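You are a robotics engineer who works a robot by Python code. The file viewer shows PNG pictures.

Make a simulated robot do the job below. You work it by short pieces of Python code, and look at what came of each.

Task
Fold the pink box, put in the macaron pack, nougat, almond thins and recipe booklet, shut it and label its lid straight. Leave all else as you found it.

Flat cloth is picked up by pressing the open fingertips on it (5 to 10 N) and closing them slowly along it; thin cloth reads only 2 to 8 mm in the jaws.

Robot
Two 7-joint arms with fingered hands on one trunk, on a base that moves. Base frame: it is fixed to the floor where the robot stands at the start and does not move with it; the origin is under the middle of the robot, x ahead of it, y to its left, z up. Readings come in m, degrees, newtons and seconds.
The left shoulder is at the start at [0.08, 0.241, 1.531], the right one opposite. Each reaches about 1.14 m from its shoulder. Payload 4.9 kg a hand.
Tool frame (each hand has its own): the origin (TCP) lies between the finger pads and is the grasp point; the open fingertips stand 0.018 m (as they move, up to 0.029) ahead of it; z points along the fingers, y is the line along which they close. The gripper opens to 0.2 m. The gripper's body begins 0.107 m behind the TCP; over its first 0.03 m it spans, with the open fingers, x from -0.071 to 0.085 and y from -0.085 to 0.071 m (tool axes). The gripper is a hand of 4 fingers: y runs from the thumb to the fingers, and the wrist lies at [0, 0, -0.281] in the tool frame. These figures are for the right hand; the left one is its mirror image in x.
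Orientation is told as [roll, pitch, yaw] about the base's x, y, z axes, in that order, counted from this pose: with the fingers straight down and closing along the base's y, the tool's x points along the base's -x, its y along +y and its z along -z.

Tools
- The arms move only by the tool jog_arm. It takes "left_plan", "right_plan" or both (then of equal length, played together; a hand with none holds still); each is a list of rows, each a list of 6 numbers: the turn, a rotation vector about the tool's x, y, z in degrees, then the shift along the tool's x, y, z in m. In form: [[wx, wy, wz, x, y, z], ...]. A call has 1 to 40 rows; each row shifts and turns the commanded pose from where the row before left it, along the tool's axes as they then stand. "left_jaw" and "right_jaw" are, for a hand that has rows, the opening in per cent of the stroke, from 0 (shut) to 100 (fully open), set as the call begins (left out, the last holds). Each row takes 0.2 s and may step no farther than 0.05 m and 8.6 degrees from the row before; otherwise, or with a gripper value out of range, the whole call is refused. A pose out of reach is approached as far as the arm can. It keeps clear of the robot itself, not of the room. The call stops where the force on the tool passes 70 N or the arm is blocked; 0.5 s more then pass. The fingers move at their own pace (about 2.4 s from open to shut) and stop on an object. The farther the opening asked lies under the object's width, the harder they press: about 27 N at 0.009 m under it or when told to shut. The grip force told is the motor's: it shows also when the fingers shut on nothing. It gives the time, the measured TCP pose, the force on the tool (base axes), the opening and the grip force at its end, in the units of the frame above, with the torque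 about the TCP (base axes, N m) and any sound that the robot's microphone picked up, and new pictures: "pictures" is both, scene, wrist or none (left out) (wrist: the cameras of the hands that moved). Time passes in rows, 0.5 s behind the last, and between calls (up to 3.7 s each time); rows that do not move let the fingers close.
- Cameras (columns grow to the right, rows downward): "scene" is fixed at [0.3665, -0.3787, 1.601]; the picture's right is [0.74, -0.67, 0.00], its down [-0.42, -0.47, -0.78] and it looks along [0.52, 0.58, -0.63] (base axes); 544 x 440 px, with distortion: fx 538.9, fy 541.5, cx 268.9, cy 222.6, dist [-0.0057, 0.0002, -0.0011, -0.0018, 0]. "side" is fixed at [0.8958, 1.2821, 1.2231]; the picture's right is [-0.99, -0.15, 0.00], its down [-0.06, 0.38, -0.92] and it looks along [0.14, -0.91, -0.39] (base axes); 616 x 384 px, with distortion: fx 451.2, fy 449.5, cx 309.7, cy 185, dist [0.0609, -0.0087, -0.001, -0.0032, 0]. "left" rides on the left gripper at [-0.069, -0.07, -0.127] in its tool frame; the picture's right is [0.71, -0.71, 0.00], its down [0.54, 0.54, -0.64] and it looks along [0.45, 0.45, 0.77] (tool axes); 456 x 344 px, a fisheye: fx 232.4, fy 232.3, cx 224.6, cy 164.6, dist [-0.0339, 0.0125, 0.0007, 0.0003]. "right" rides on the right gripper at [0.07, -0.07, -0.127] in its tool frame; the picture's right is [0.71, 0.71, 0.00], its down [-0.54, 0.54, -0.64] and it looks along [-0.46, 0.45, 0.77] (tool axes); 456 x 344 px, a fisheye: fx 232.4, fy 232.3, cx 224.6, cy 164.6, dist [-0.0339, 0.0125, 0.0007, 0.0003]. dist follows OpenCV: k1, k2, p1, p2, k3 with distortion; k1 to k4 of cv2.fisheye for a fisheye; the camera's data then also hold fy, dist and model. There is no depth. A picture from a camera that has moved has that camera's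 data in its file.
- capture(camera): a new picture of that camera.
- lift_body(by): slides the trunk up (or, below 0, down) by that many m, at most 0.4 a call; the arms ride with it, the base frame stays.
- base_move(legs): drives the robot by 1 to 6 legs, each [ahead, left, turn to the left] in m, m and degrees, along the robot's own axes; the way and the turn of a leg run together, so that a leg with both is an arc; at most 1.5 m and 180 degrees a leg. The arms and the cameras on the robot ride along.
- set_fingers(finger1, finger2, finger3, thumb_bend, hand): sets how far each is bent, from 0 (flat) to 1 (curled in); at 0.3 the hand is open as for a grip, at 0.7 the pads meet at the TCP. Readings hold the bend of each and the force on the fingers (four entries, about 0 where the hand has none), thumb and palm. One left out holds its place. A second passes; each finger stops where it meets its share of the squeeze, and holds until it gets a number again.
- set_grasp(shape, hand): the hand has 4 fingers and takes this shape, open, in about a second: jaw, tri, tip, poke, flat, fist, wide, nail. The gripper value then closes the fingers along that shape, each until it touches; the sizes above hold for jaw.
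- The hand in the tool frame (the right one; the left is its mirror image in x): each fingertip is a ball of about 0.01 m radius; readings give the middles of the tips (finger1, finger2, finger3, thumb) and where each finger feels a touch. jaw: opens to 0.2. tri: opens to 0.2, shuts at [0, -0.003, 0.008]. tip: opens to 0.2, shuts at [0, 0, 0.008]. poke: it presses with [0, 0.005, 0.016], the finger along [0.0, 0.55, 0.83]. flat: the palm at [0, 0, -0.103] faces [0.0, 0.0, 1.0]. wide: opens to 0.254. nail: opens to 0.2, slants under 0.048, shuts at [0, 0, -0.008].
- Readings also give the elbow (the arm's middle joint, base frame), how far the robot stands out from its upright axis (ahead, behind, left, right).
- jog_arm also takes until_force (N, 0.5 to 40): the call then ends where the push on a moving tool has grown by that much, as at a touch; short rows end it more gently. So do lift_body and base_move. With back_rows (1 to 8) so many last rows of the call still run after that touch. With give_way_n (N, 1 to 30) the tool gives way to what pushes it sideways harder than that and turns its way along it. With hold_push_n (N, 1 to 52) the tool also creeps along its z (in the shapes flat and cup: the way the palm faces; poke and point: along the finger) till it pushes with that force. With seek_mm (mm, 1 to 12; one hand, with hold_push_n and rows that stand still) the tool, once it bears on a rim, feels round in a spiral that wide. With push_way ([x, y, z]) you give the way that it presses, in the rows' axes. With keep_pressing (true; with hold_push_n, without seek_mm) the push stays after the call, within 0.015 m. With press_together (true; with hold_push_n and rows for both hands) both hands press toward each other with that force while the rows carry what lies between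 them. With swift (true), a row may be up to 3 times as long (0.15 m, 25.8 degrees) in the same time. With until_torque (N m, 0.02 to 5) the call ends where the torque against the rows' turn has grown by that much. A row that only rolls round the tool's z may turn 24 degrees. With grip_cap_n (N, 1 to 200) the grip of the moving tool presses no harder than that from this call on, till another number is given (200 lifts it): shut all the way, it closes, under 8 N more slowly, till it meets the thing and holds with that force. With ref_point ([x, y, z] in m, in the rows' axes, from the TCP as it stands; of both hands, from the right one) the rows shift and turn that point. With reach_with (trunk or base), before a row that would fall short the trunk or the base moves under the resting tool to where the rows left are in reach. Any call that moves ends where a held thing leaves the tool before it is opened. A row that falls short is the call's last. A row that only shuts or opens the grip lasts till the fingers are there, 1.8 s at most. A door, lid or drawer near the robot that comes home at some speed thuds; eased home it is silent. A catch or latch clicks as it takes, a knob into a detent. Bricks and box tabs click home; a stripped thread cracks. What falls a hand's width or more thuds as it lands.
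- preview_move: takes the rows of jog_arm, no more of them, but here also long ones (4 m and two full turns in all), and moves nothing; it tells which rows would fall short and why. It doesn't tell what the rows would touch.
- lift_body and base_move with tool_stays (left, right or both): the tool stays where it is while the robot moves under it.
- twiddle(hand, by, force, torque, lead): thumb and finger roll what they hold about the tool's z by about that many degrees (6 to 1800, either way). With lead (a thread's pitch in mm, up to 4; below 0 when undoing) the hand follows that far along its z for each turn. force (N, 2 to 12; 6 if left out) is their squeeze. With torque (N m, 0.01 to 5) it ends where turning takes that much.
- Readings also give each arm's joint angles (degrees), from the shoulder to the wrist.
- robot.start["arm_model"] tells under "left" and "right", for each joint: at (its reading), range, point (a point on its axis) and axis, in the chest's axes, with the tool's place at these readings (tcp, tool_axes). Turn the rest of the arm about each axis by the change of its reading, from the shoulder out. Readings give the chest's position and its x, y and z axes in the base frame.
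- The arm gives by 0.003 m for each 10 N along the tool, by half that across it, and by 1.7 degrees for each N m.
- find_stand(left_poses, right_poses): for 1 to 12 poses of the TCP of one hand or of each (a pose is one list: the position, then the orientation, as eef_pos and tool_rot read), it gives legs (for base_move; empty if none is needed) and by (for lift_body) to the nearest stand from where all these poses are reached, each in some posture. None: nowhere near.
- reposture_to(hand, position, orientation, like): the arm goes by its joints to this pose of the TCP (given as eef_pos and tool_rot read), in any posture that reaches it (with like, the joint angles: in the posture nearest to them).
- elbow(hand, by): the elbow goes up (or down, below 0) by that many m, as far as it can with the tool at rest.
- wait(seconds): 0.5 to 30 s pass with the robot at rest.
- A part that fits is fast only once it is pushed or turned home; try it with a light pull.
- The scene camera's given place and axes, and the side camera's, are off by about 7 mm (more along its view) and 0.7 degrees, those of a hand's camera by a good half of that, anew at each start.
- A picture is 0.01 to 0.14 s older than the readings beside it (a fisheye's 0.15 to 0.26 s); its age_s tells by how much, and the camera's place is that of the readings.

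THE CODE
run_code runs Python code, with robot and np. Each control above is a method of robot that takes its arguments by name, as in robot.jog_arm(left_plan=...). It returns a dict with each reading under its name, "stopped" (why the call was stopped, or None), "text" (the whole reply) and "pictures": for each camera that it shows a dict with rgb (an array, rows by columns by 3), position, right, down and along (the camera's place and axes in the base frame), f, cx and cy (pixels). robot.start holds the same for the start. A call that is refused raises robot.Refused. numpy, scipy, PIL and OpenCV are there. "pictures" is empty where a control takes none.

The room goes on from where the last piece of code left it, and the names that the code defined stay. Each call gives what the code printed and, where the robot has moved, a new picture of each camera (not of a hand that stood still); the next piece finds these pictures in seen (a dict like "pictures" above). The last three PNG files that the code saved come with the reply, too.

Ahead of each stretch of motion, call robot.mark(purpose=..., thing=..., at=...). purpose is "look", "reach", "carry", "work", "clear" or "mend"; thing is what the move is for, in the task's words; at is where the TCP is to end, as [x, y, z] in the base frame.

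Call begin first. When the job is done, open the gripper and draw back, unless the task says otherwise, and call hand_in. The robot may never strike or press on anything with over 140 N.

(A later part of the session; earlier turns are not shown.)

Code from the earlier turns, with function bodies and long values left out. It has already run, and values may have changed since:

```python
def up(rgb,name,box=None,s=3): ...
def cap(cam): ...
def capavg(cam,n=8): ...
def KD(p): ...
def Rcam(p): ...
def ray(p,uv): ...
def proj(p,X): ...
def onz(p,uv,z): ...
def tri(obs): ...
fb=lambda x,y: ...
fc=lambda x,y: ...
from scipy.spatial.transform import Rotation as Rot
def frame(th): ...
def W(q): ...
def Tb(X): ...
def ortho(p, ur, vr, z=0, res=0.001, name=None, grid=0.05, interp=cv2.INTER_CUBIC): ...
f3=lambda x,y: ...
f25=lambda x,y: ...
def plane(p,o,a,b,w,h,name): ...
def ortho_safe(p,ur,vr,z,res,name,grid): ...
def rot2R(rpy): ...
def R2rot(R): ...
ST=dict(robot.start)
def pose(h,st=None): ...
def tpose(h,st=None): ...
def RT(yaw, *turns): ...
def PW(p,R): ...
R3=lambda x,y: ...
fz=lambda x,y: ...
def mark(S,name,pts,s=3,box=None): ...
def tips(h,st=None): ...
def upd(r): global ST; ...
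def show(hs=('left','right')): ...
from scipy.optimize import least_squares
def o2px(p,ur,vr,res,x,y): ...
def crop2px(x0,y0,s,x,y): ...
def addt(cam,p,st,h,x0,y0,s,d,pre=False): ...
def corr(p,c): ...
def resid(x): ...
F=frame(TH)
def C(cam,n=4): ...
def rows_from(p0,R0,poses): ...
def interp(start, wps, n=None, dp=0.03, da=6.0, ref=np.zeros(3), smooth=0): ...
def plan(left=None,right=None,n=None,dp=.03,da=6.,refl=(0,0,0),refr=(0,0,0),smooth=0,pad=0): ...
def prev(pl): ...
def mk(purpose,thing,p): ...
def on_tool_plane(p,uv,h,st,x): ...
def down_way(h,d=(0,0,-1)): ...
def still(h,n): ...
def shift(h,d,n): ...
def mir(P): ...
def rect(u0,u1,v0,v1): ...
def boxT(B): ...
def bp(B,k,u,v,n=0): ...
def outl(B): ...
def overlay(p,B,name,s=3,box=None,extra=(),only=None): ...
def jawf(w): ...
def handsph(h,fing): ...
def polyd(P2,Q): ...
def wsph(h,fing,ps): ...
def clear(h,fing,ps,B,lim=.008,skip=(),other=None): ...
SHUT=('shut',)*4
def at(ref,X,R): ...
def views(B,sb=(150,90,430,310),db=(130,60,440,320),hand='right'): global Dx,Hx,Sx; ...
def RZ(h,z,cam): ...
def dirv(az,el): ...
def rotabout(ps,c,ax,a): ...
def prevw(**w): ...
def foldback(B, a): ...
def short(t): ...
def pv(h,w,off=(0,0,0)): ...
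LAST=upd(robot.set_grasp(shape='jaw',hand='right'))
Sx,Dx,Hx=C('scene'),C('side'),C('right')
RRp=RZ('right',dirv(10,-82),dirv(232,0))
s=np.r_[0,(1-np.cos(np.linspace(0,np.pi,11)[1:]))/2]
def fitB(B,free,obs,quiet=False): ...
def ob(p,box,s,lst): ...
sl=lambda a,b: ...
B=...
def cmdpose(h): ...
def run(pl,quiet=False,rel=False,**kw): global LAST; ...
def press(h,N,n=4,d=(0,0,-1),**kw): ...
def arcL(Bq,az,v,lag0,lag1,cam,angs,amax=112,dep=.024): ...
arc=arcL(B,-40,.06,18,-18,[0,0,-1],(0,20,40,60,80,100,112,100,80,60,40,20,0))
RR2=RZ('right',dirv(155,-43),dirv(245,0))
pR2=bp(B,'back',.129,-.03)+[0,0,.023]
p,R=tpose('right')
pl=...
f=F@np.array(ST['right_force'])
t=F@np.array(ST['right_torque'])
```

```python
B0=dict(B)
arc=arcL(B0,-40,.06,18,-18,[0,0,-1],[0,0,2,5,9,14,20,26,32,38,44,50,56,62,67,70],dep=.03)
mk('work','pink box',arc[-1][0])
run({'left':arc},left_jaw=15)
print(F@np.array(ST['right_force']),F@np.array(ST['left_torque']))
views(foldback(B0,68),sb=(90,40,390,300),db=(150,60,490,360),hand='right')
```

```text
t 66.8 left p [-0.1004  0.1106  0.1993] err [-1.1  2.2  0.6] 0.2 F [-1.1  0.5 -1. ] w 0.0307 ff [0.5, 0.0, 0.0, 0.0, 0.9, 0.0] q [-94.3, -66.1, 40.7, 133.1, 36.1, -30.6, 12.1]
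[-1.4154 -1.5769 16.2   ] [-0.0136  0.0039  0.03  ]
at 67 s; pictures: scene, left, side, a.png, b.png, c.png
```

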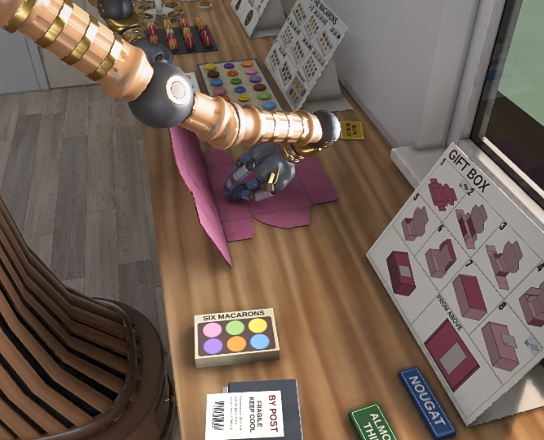

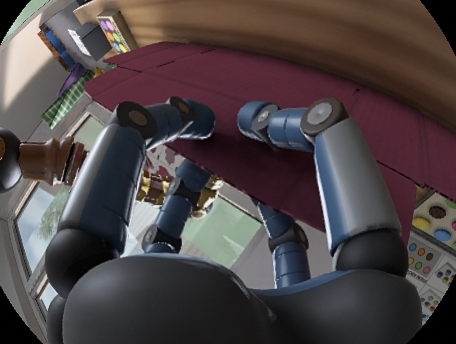

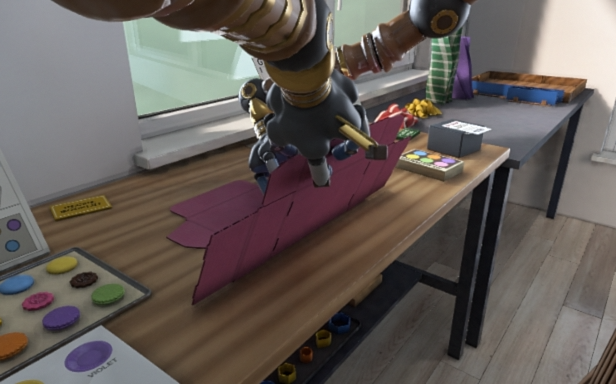

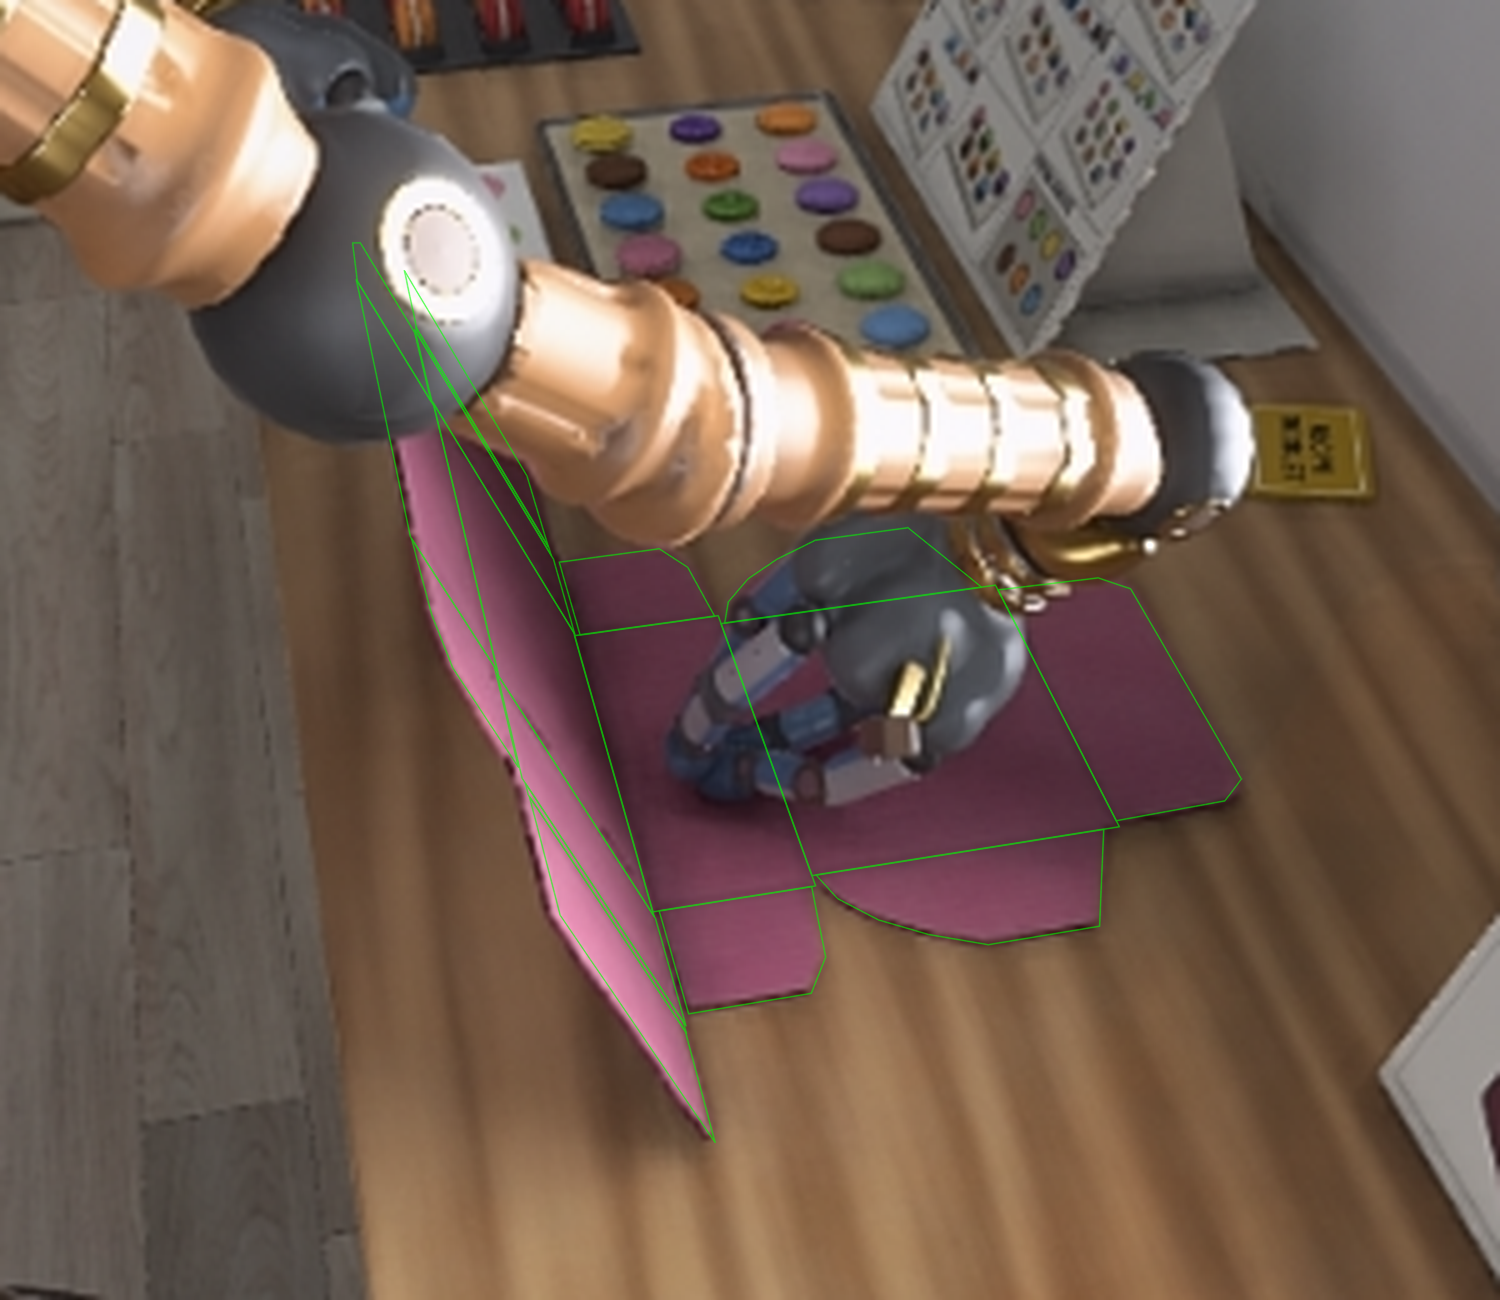

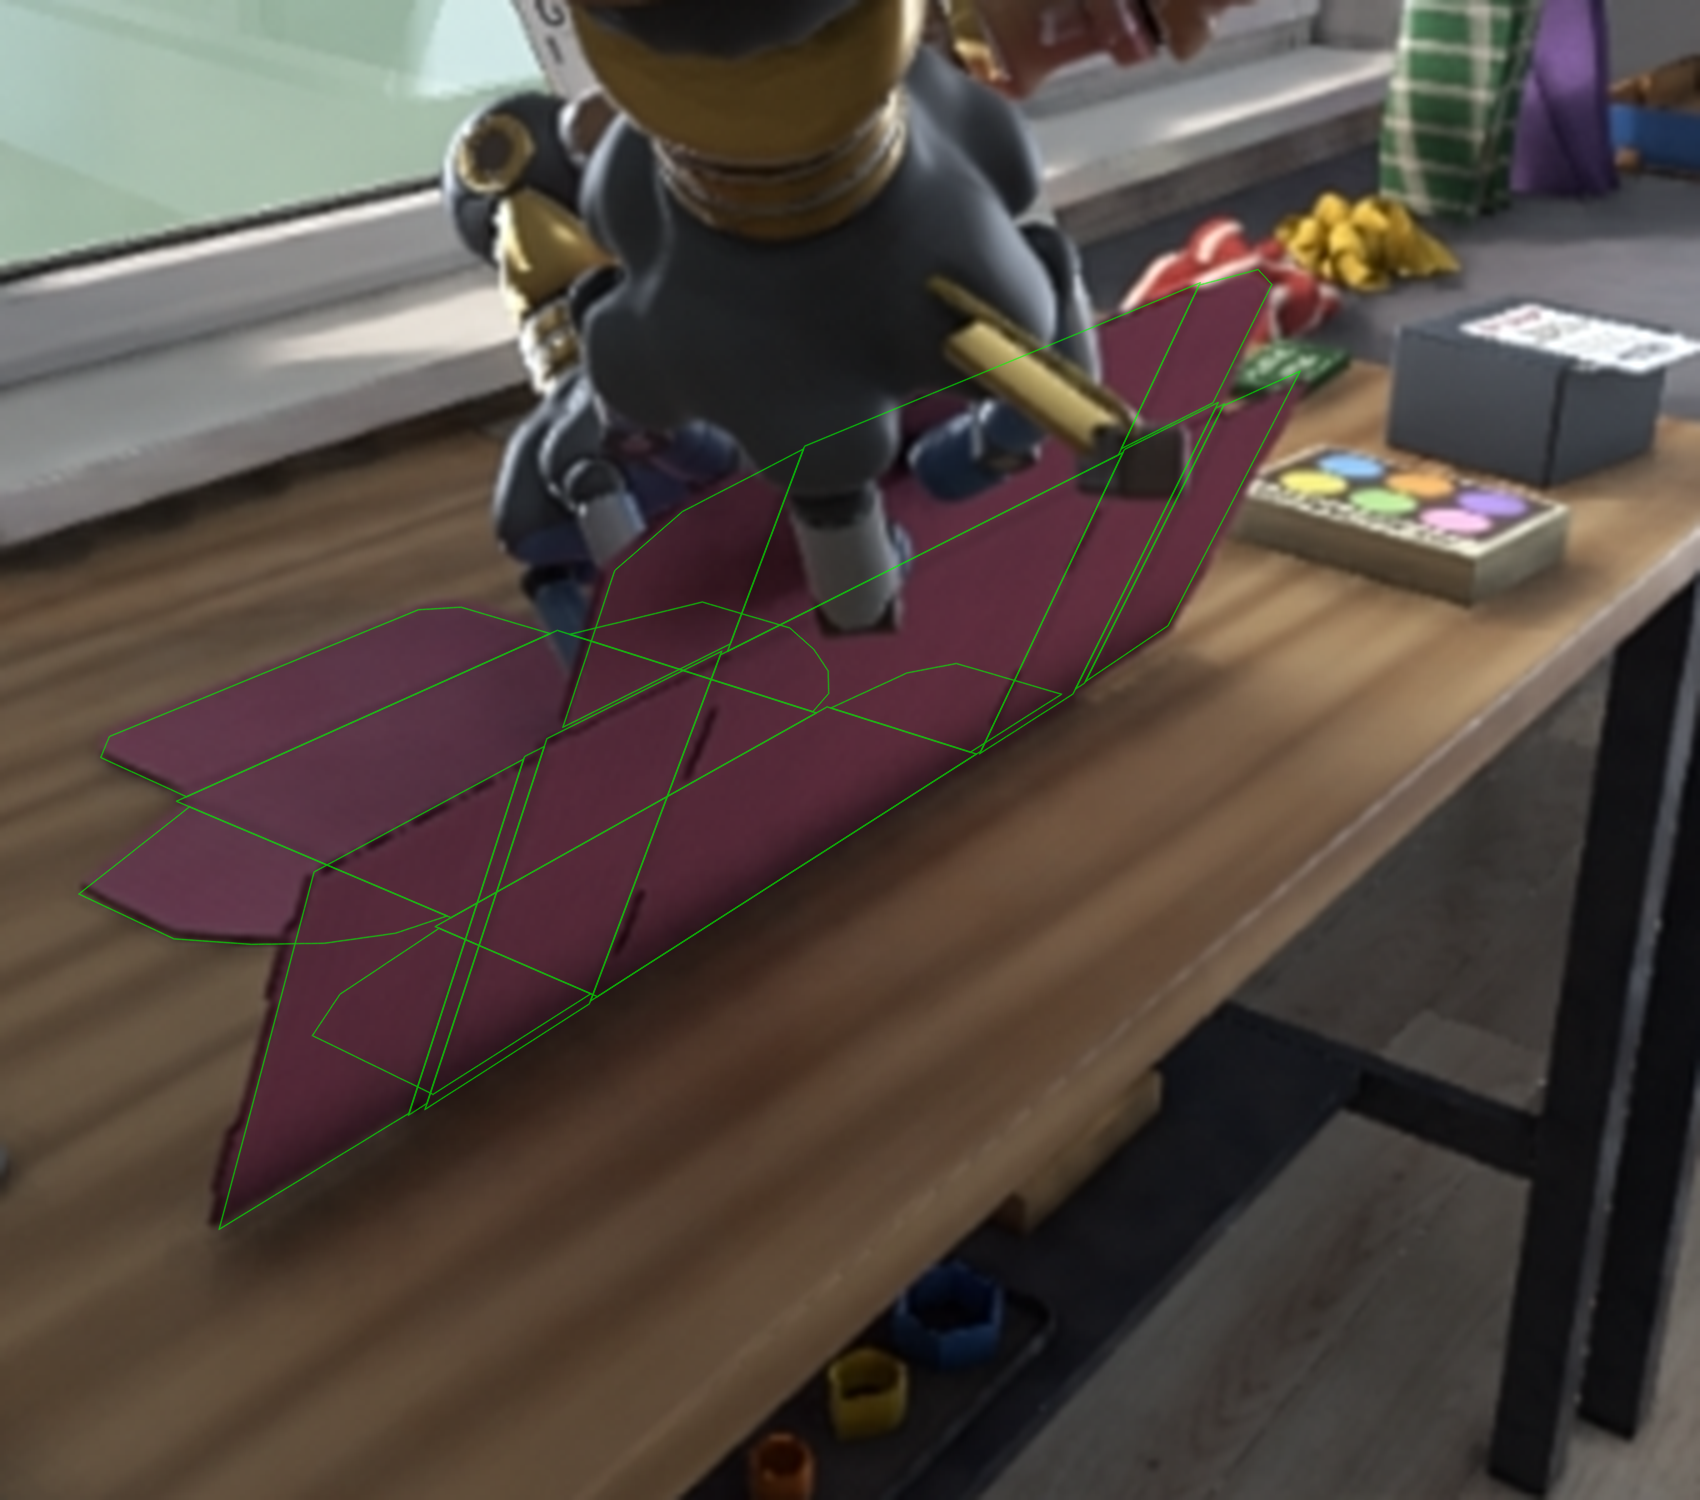

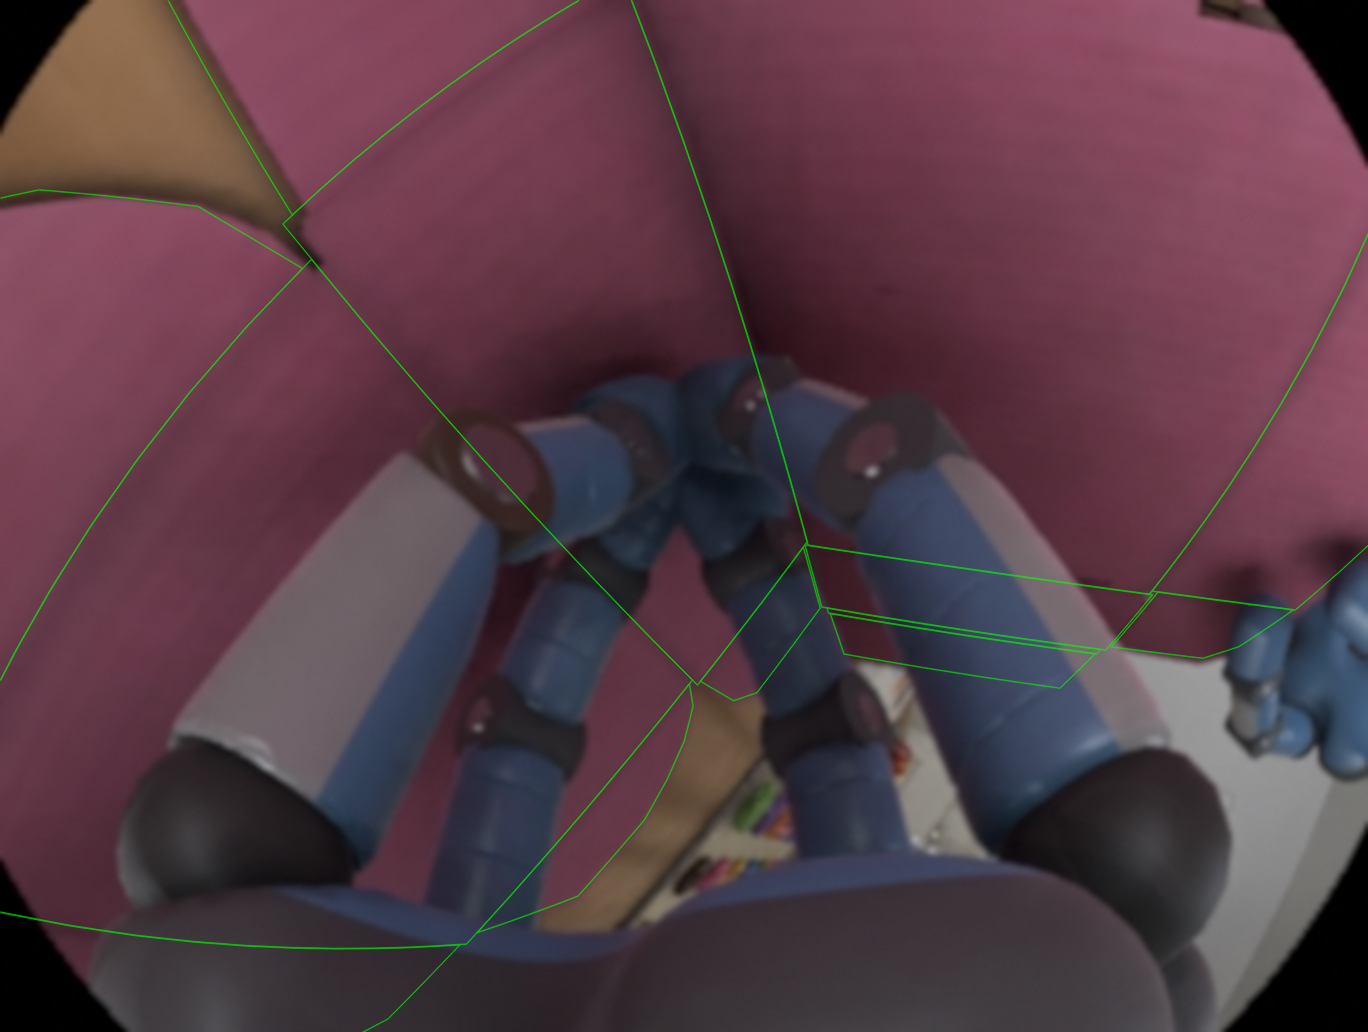

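```python
print(Tb(ST['left_elbow']),Tb(ST['right_elbow']),Tb(ST['chest position']))
for lag1 in (-18,-25):
    arc=arcL(B0,-40,.06,18,lag1,[0,0,-1],[76,82,88,94,100,106,110,100,90,80,70,60,50,40,30,20,10,0],dep=.03)
    print(short(prev({'left':arc})))
AM=robot.start['arm_model']
def fk(h,q,st=None):
    st=st or ST; m=AM[h]; T=np.eye(4); pts=[]
    for a0,a,pt,ax in zip(m['at'],q,m['point'],m['axis']):
        pts.append((T@np.r_[pt,1])[:3]); ax=np.array(ax)/np.linalg.norm(ax); R=Rot.from_rotvec(ax*np.radians(a-a0)).as_matrix(); M=np.eye(4); M[:3,:3]=R; M[:3,3]=pt-R@np.array(pt); T=T@M
    Cx=np.array(st['chest axes']).T; c=np.array(st['chest position'])
    p=c+Cx@(T@np.r_[m['tcp'],1])[:3]; R=Cx@T[:3,:3]@np.array(m['tool_axes']).T
    return Tb(p),F@R,np.array([Tb(c+Cx@x) for x in pts])
for h in ('left','right'):
    p,R,J=fk(h,ST[h+'_joint angles']); print(h,p-tpose(h)[0],np.abs(R-tpose(h)[1]).max(),J[[1,3,5]])
```

```text
[-0.384   0.6361  0.5241] [-0.1336 -0.219   0.403 ] [-0.5136  0.0037  0.731 ]
every row is in reach
every row is in reach
left [-0.0027 -0.0013  0.0015] 0.0037447595899797737 [[-0.4397  0.2448  0.7309]
 [-0.3835  0.6376  0.5207]
 [-0.1931  0.2911  0.3949]]
right [-0.0033  0.0007  0.0012] 0.0022813150176964614 [[-0.4388 -0.2371  0.7316]
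 [-0.1334 -0.2164  0.4029]
 [ 0.2086 -0.074   0.2162]]
at 67 s; pictures: scene, side
```

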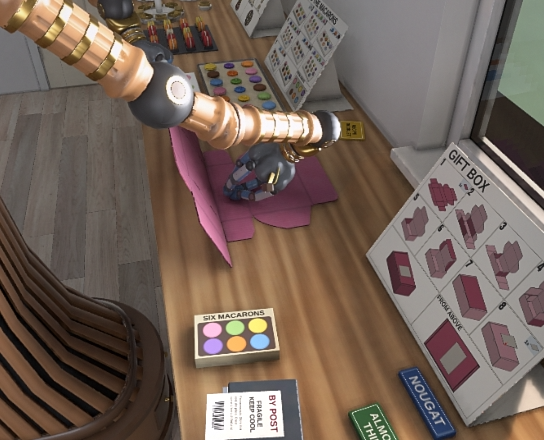

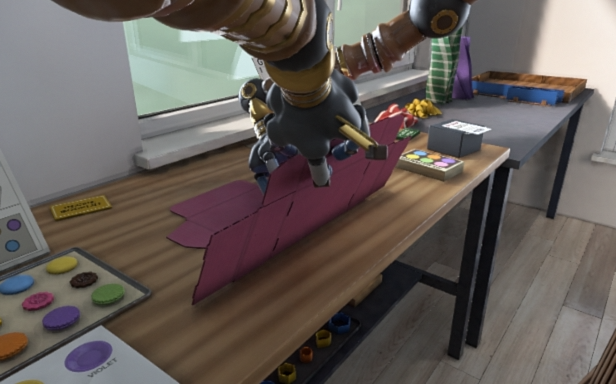

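```python
arc=arcL(B0,-40,.06,18,-18,[0,0,-1],[75,81,87,93,98,102,105,106],dep=.03)
mk('work','pink box',arc[-1][0])
run({'left':arc})
Sa,Da=C('scene'),C('side'); overlay(Sa,foldback(B0,104),'a.png',5,(90,40,390,300))
arc=arcL(B0,-40,.06,18,-18,[0,0,-1],[103,99,95,92],dep=.03)
run({'left':arc})
Sx,Dx=C('scene'),C('side'); overlay(Sx,foldback(B0,90),'b.png',5,(90,40,390,300)); overlay(Dx,foldback(B0,90),'c.png',5,(150,60,490,360))
```

```text
t 68.8 left p [0.0296 0.1077 0.2044] err [ 0.1 -1.2  0.7] 0.3 F [-1.  -0.3 -0.3] w 0.0305 ff [0.0, 0.0, 0.1, 0.0, 1.2, 0.0] q [-106.3, -44.1, 78.1, 110.2, 75.4, -71.4, -10.1]
t 70.0 left p [-0.0203  0.1077  0.2109] err [ 0.4 -0.9 -0.5] 0.4 F [-1.1  0.2  0.8] w 0.0306 ff [0.0, 0.0, 0.0, 0.1, 1.0, 0.0] q [-92.0, -43.8, 65.5, 122.3, 65.3, -65.6, -11.2]
at 70 s; pictures: scene, left, side, a.png, b.png, c.png
```

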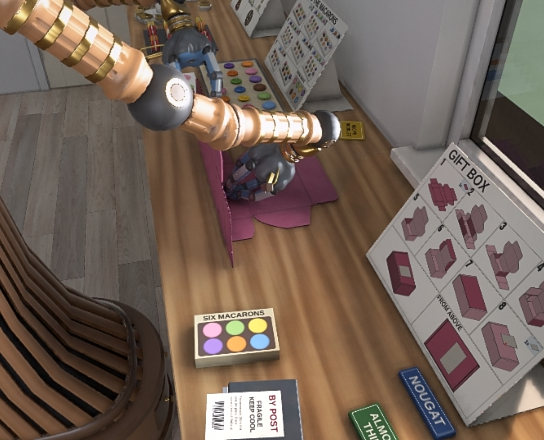

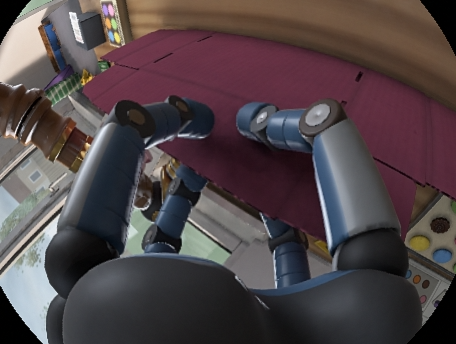

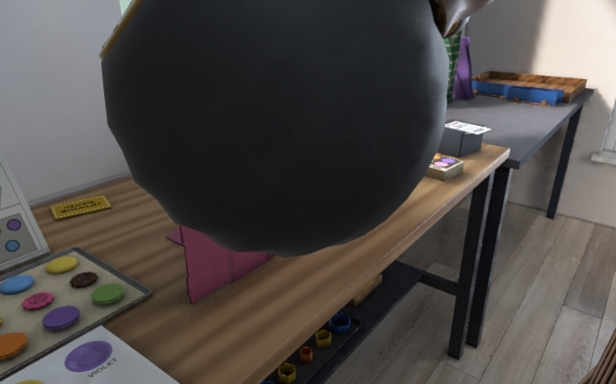

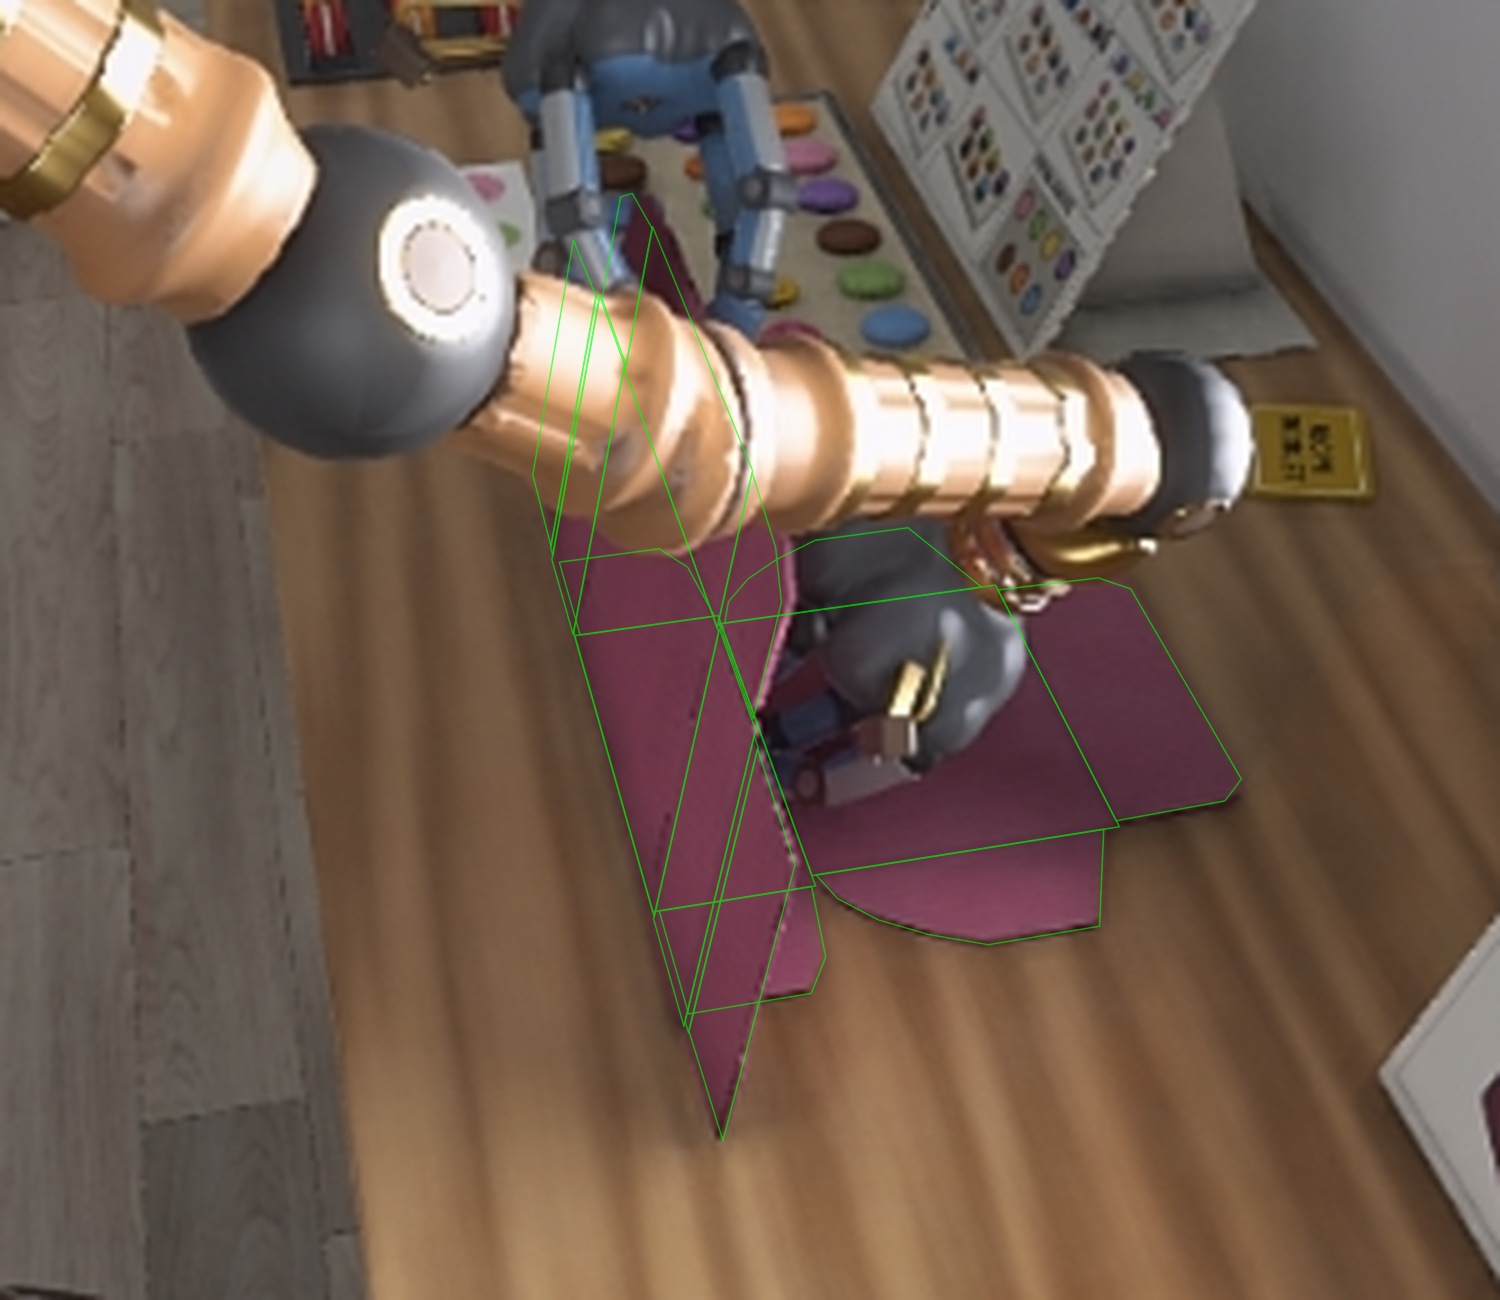

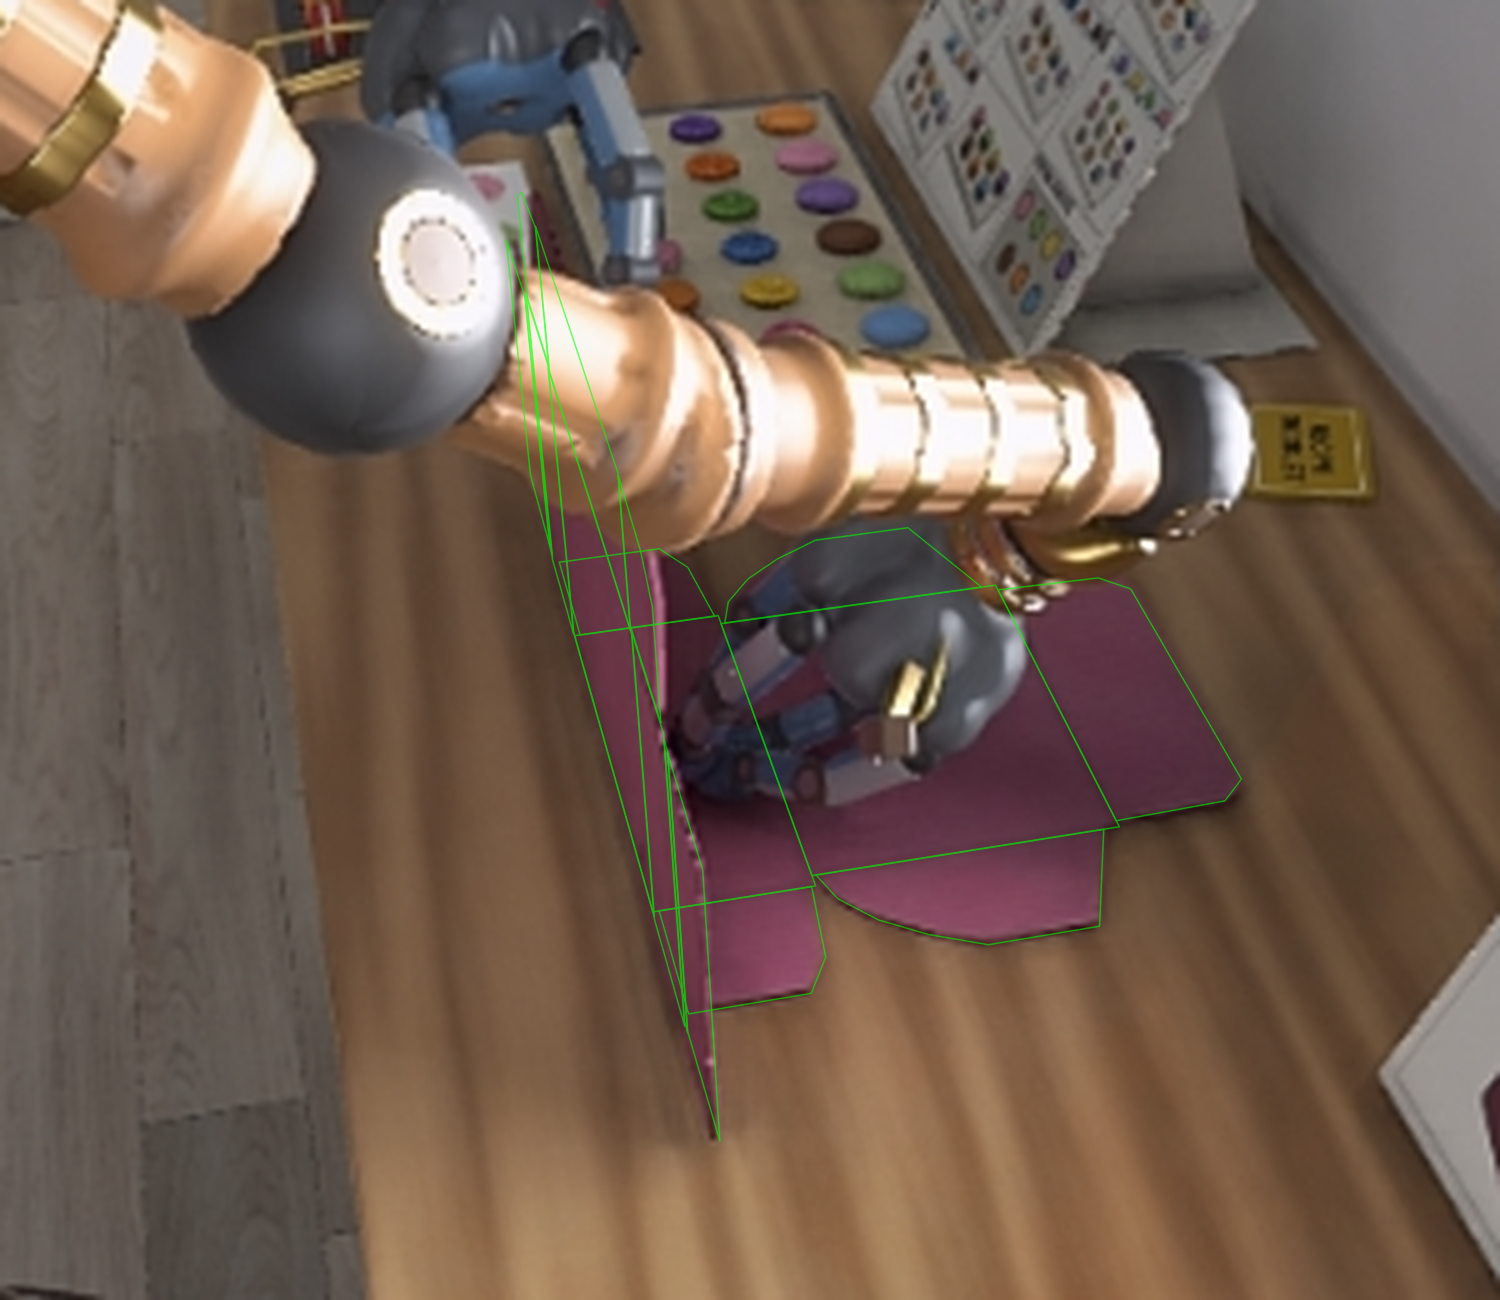

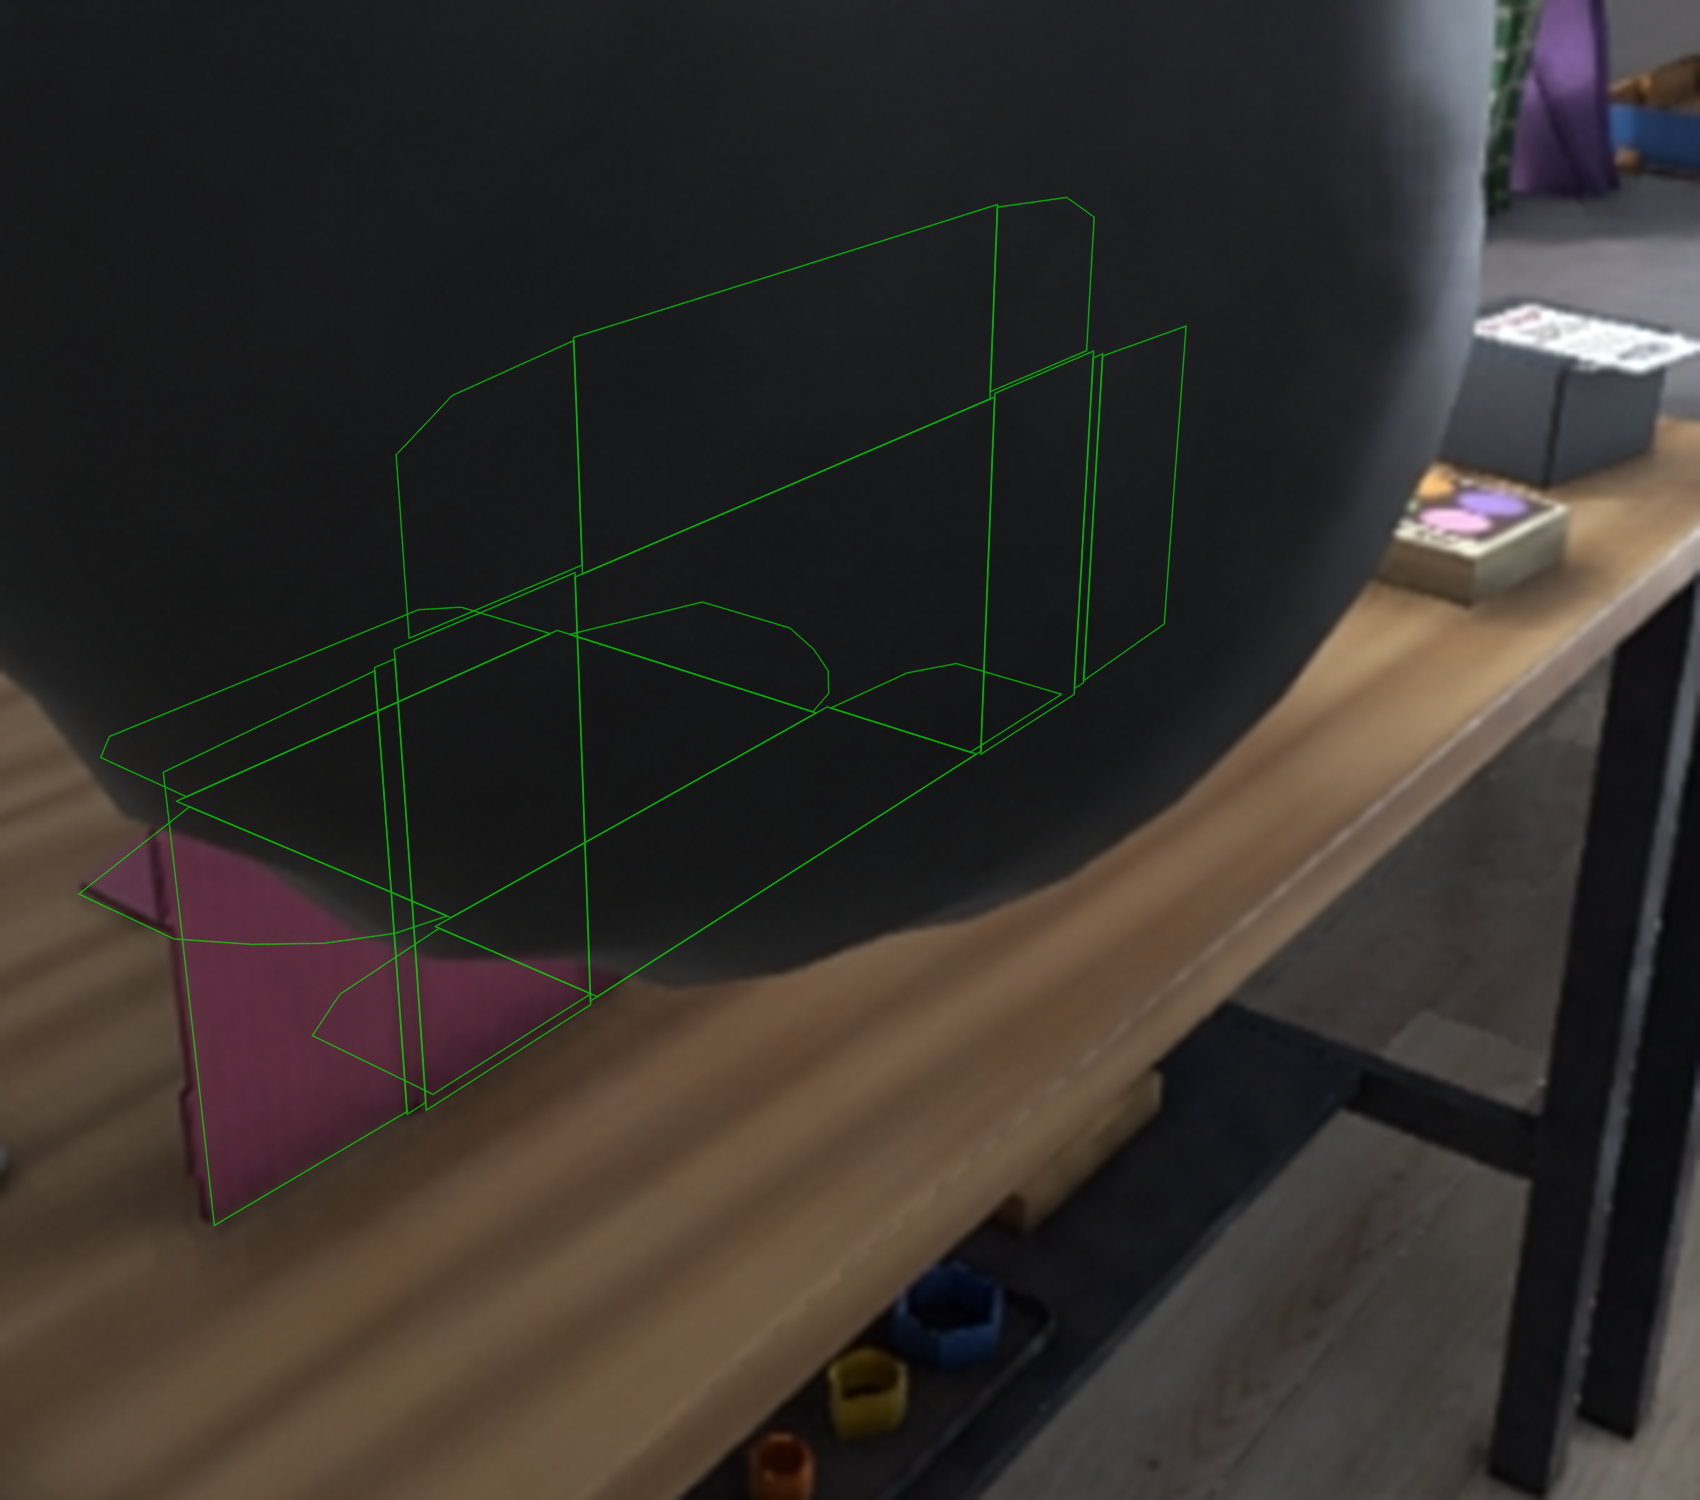

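```python
def feel(h,sec=1.):
    global LAST
    LAST=upd(robot.wait(seconds=sec)); print('t',ST['t'],'F',(F@np.array(ST[h+'_force'])).round(2),'T',(F@np.array(ST[h+'_torque'])).round(3),'ff',ST[h+'_finger forces'])
feel('left',2)
mk('work','pink box',arcL(B0,-40,.06,18,-18,[0,0,-1],[72],dep=.03)[0][0])
run({'left':arcL(B0,-40,.06,18,-18,[0,0,-1],[89,85,80,75,72,72,72,72],dep=.03)})
Sx,Dx=C('scene'),C('side'); overlay(Sx,foldback(B0,70),'b.png',5,(90,40,390,300)); overlay(Dx,foldback(B0,70),'c.png',5,(150,60,490,360))
```

```text
t 72.0 F [-1.27  0.44 -0.1 ] T [0.003 0.036 0.01 ] ff [0.0, 0.0, 0.1, 0.0, 0.9, 0.1]
t 73.6 left p [-0.0923  0.1082  0.2007] err [ 0.2 -0.2 -0.4] 0.3 F [-0.3 -0.1 -0.3] w 0.0301 ff [0.1, 0.0, 0.1, 0.0, 0.5, 0.0] q [-74.5, -48.7, 44.6, 132.8, 51.0, -51.7, -16.1]
at 74 s; pictures: scene, left, side, b.png, c.png
```

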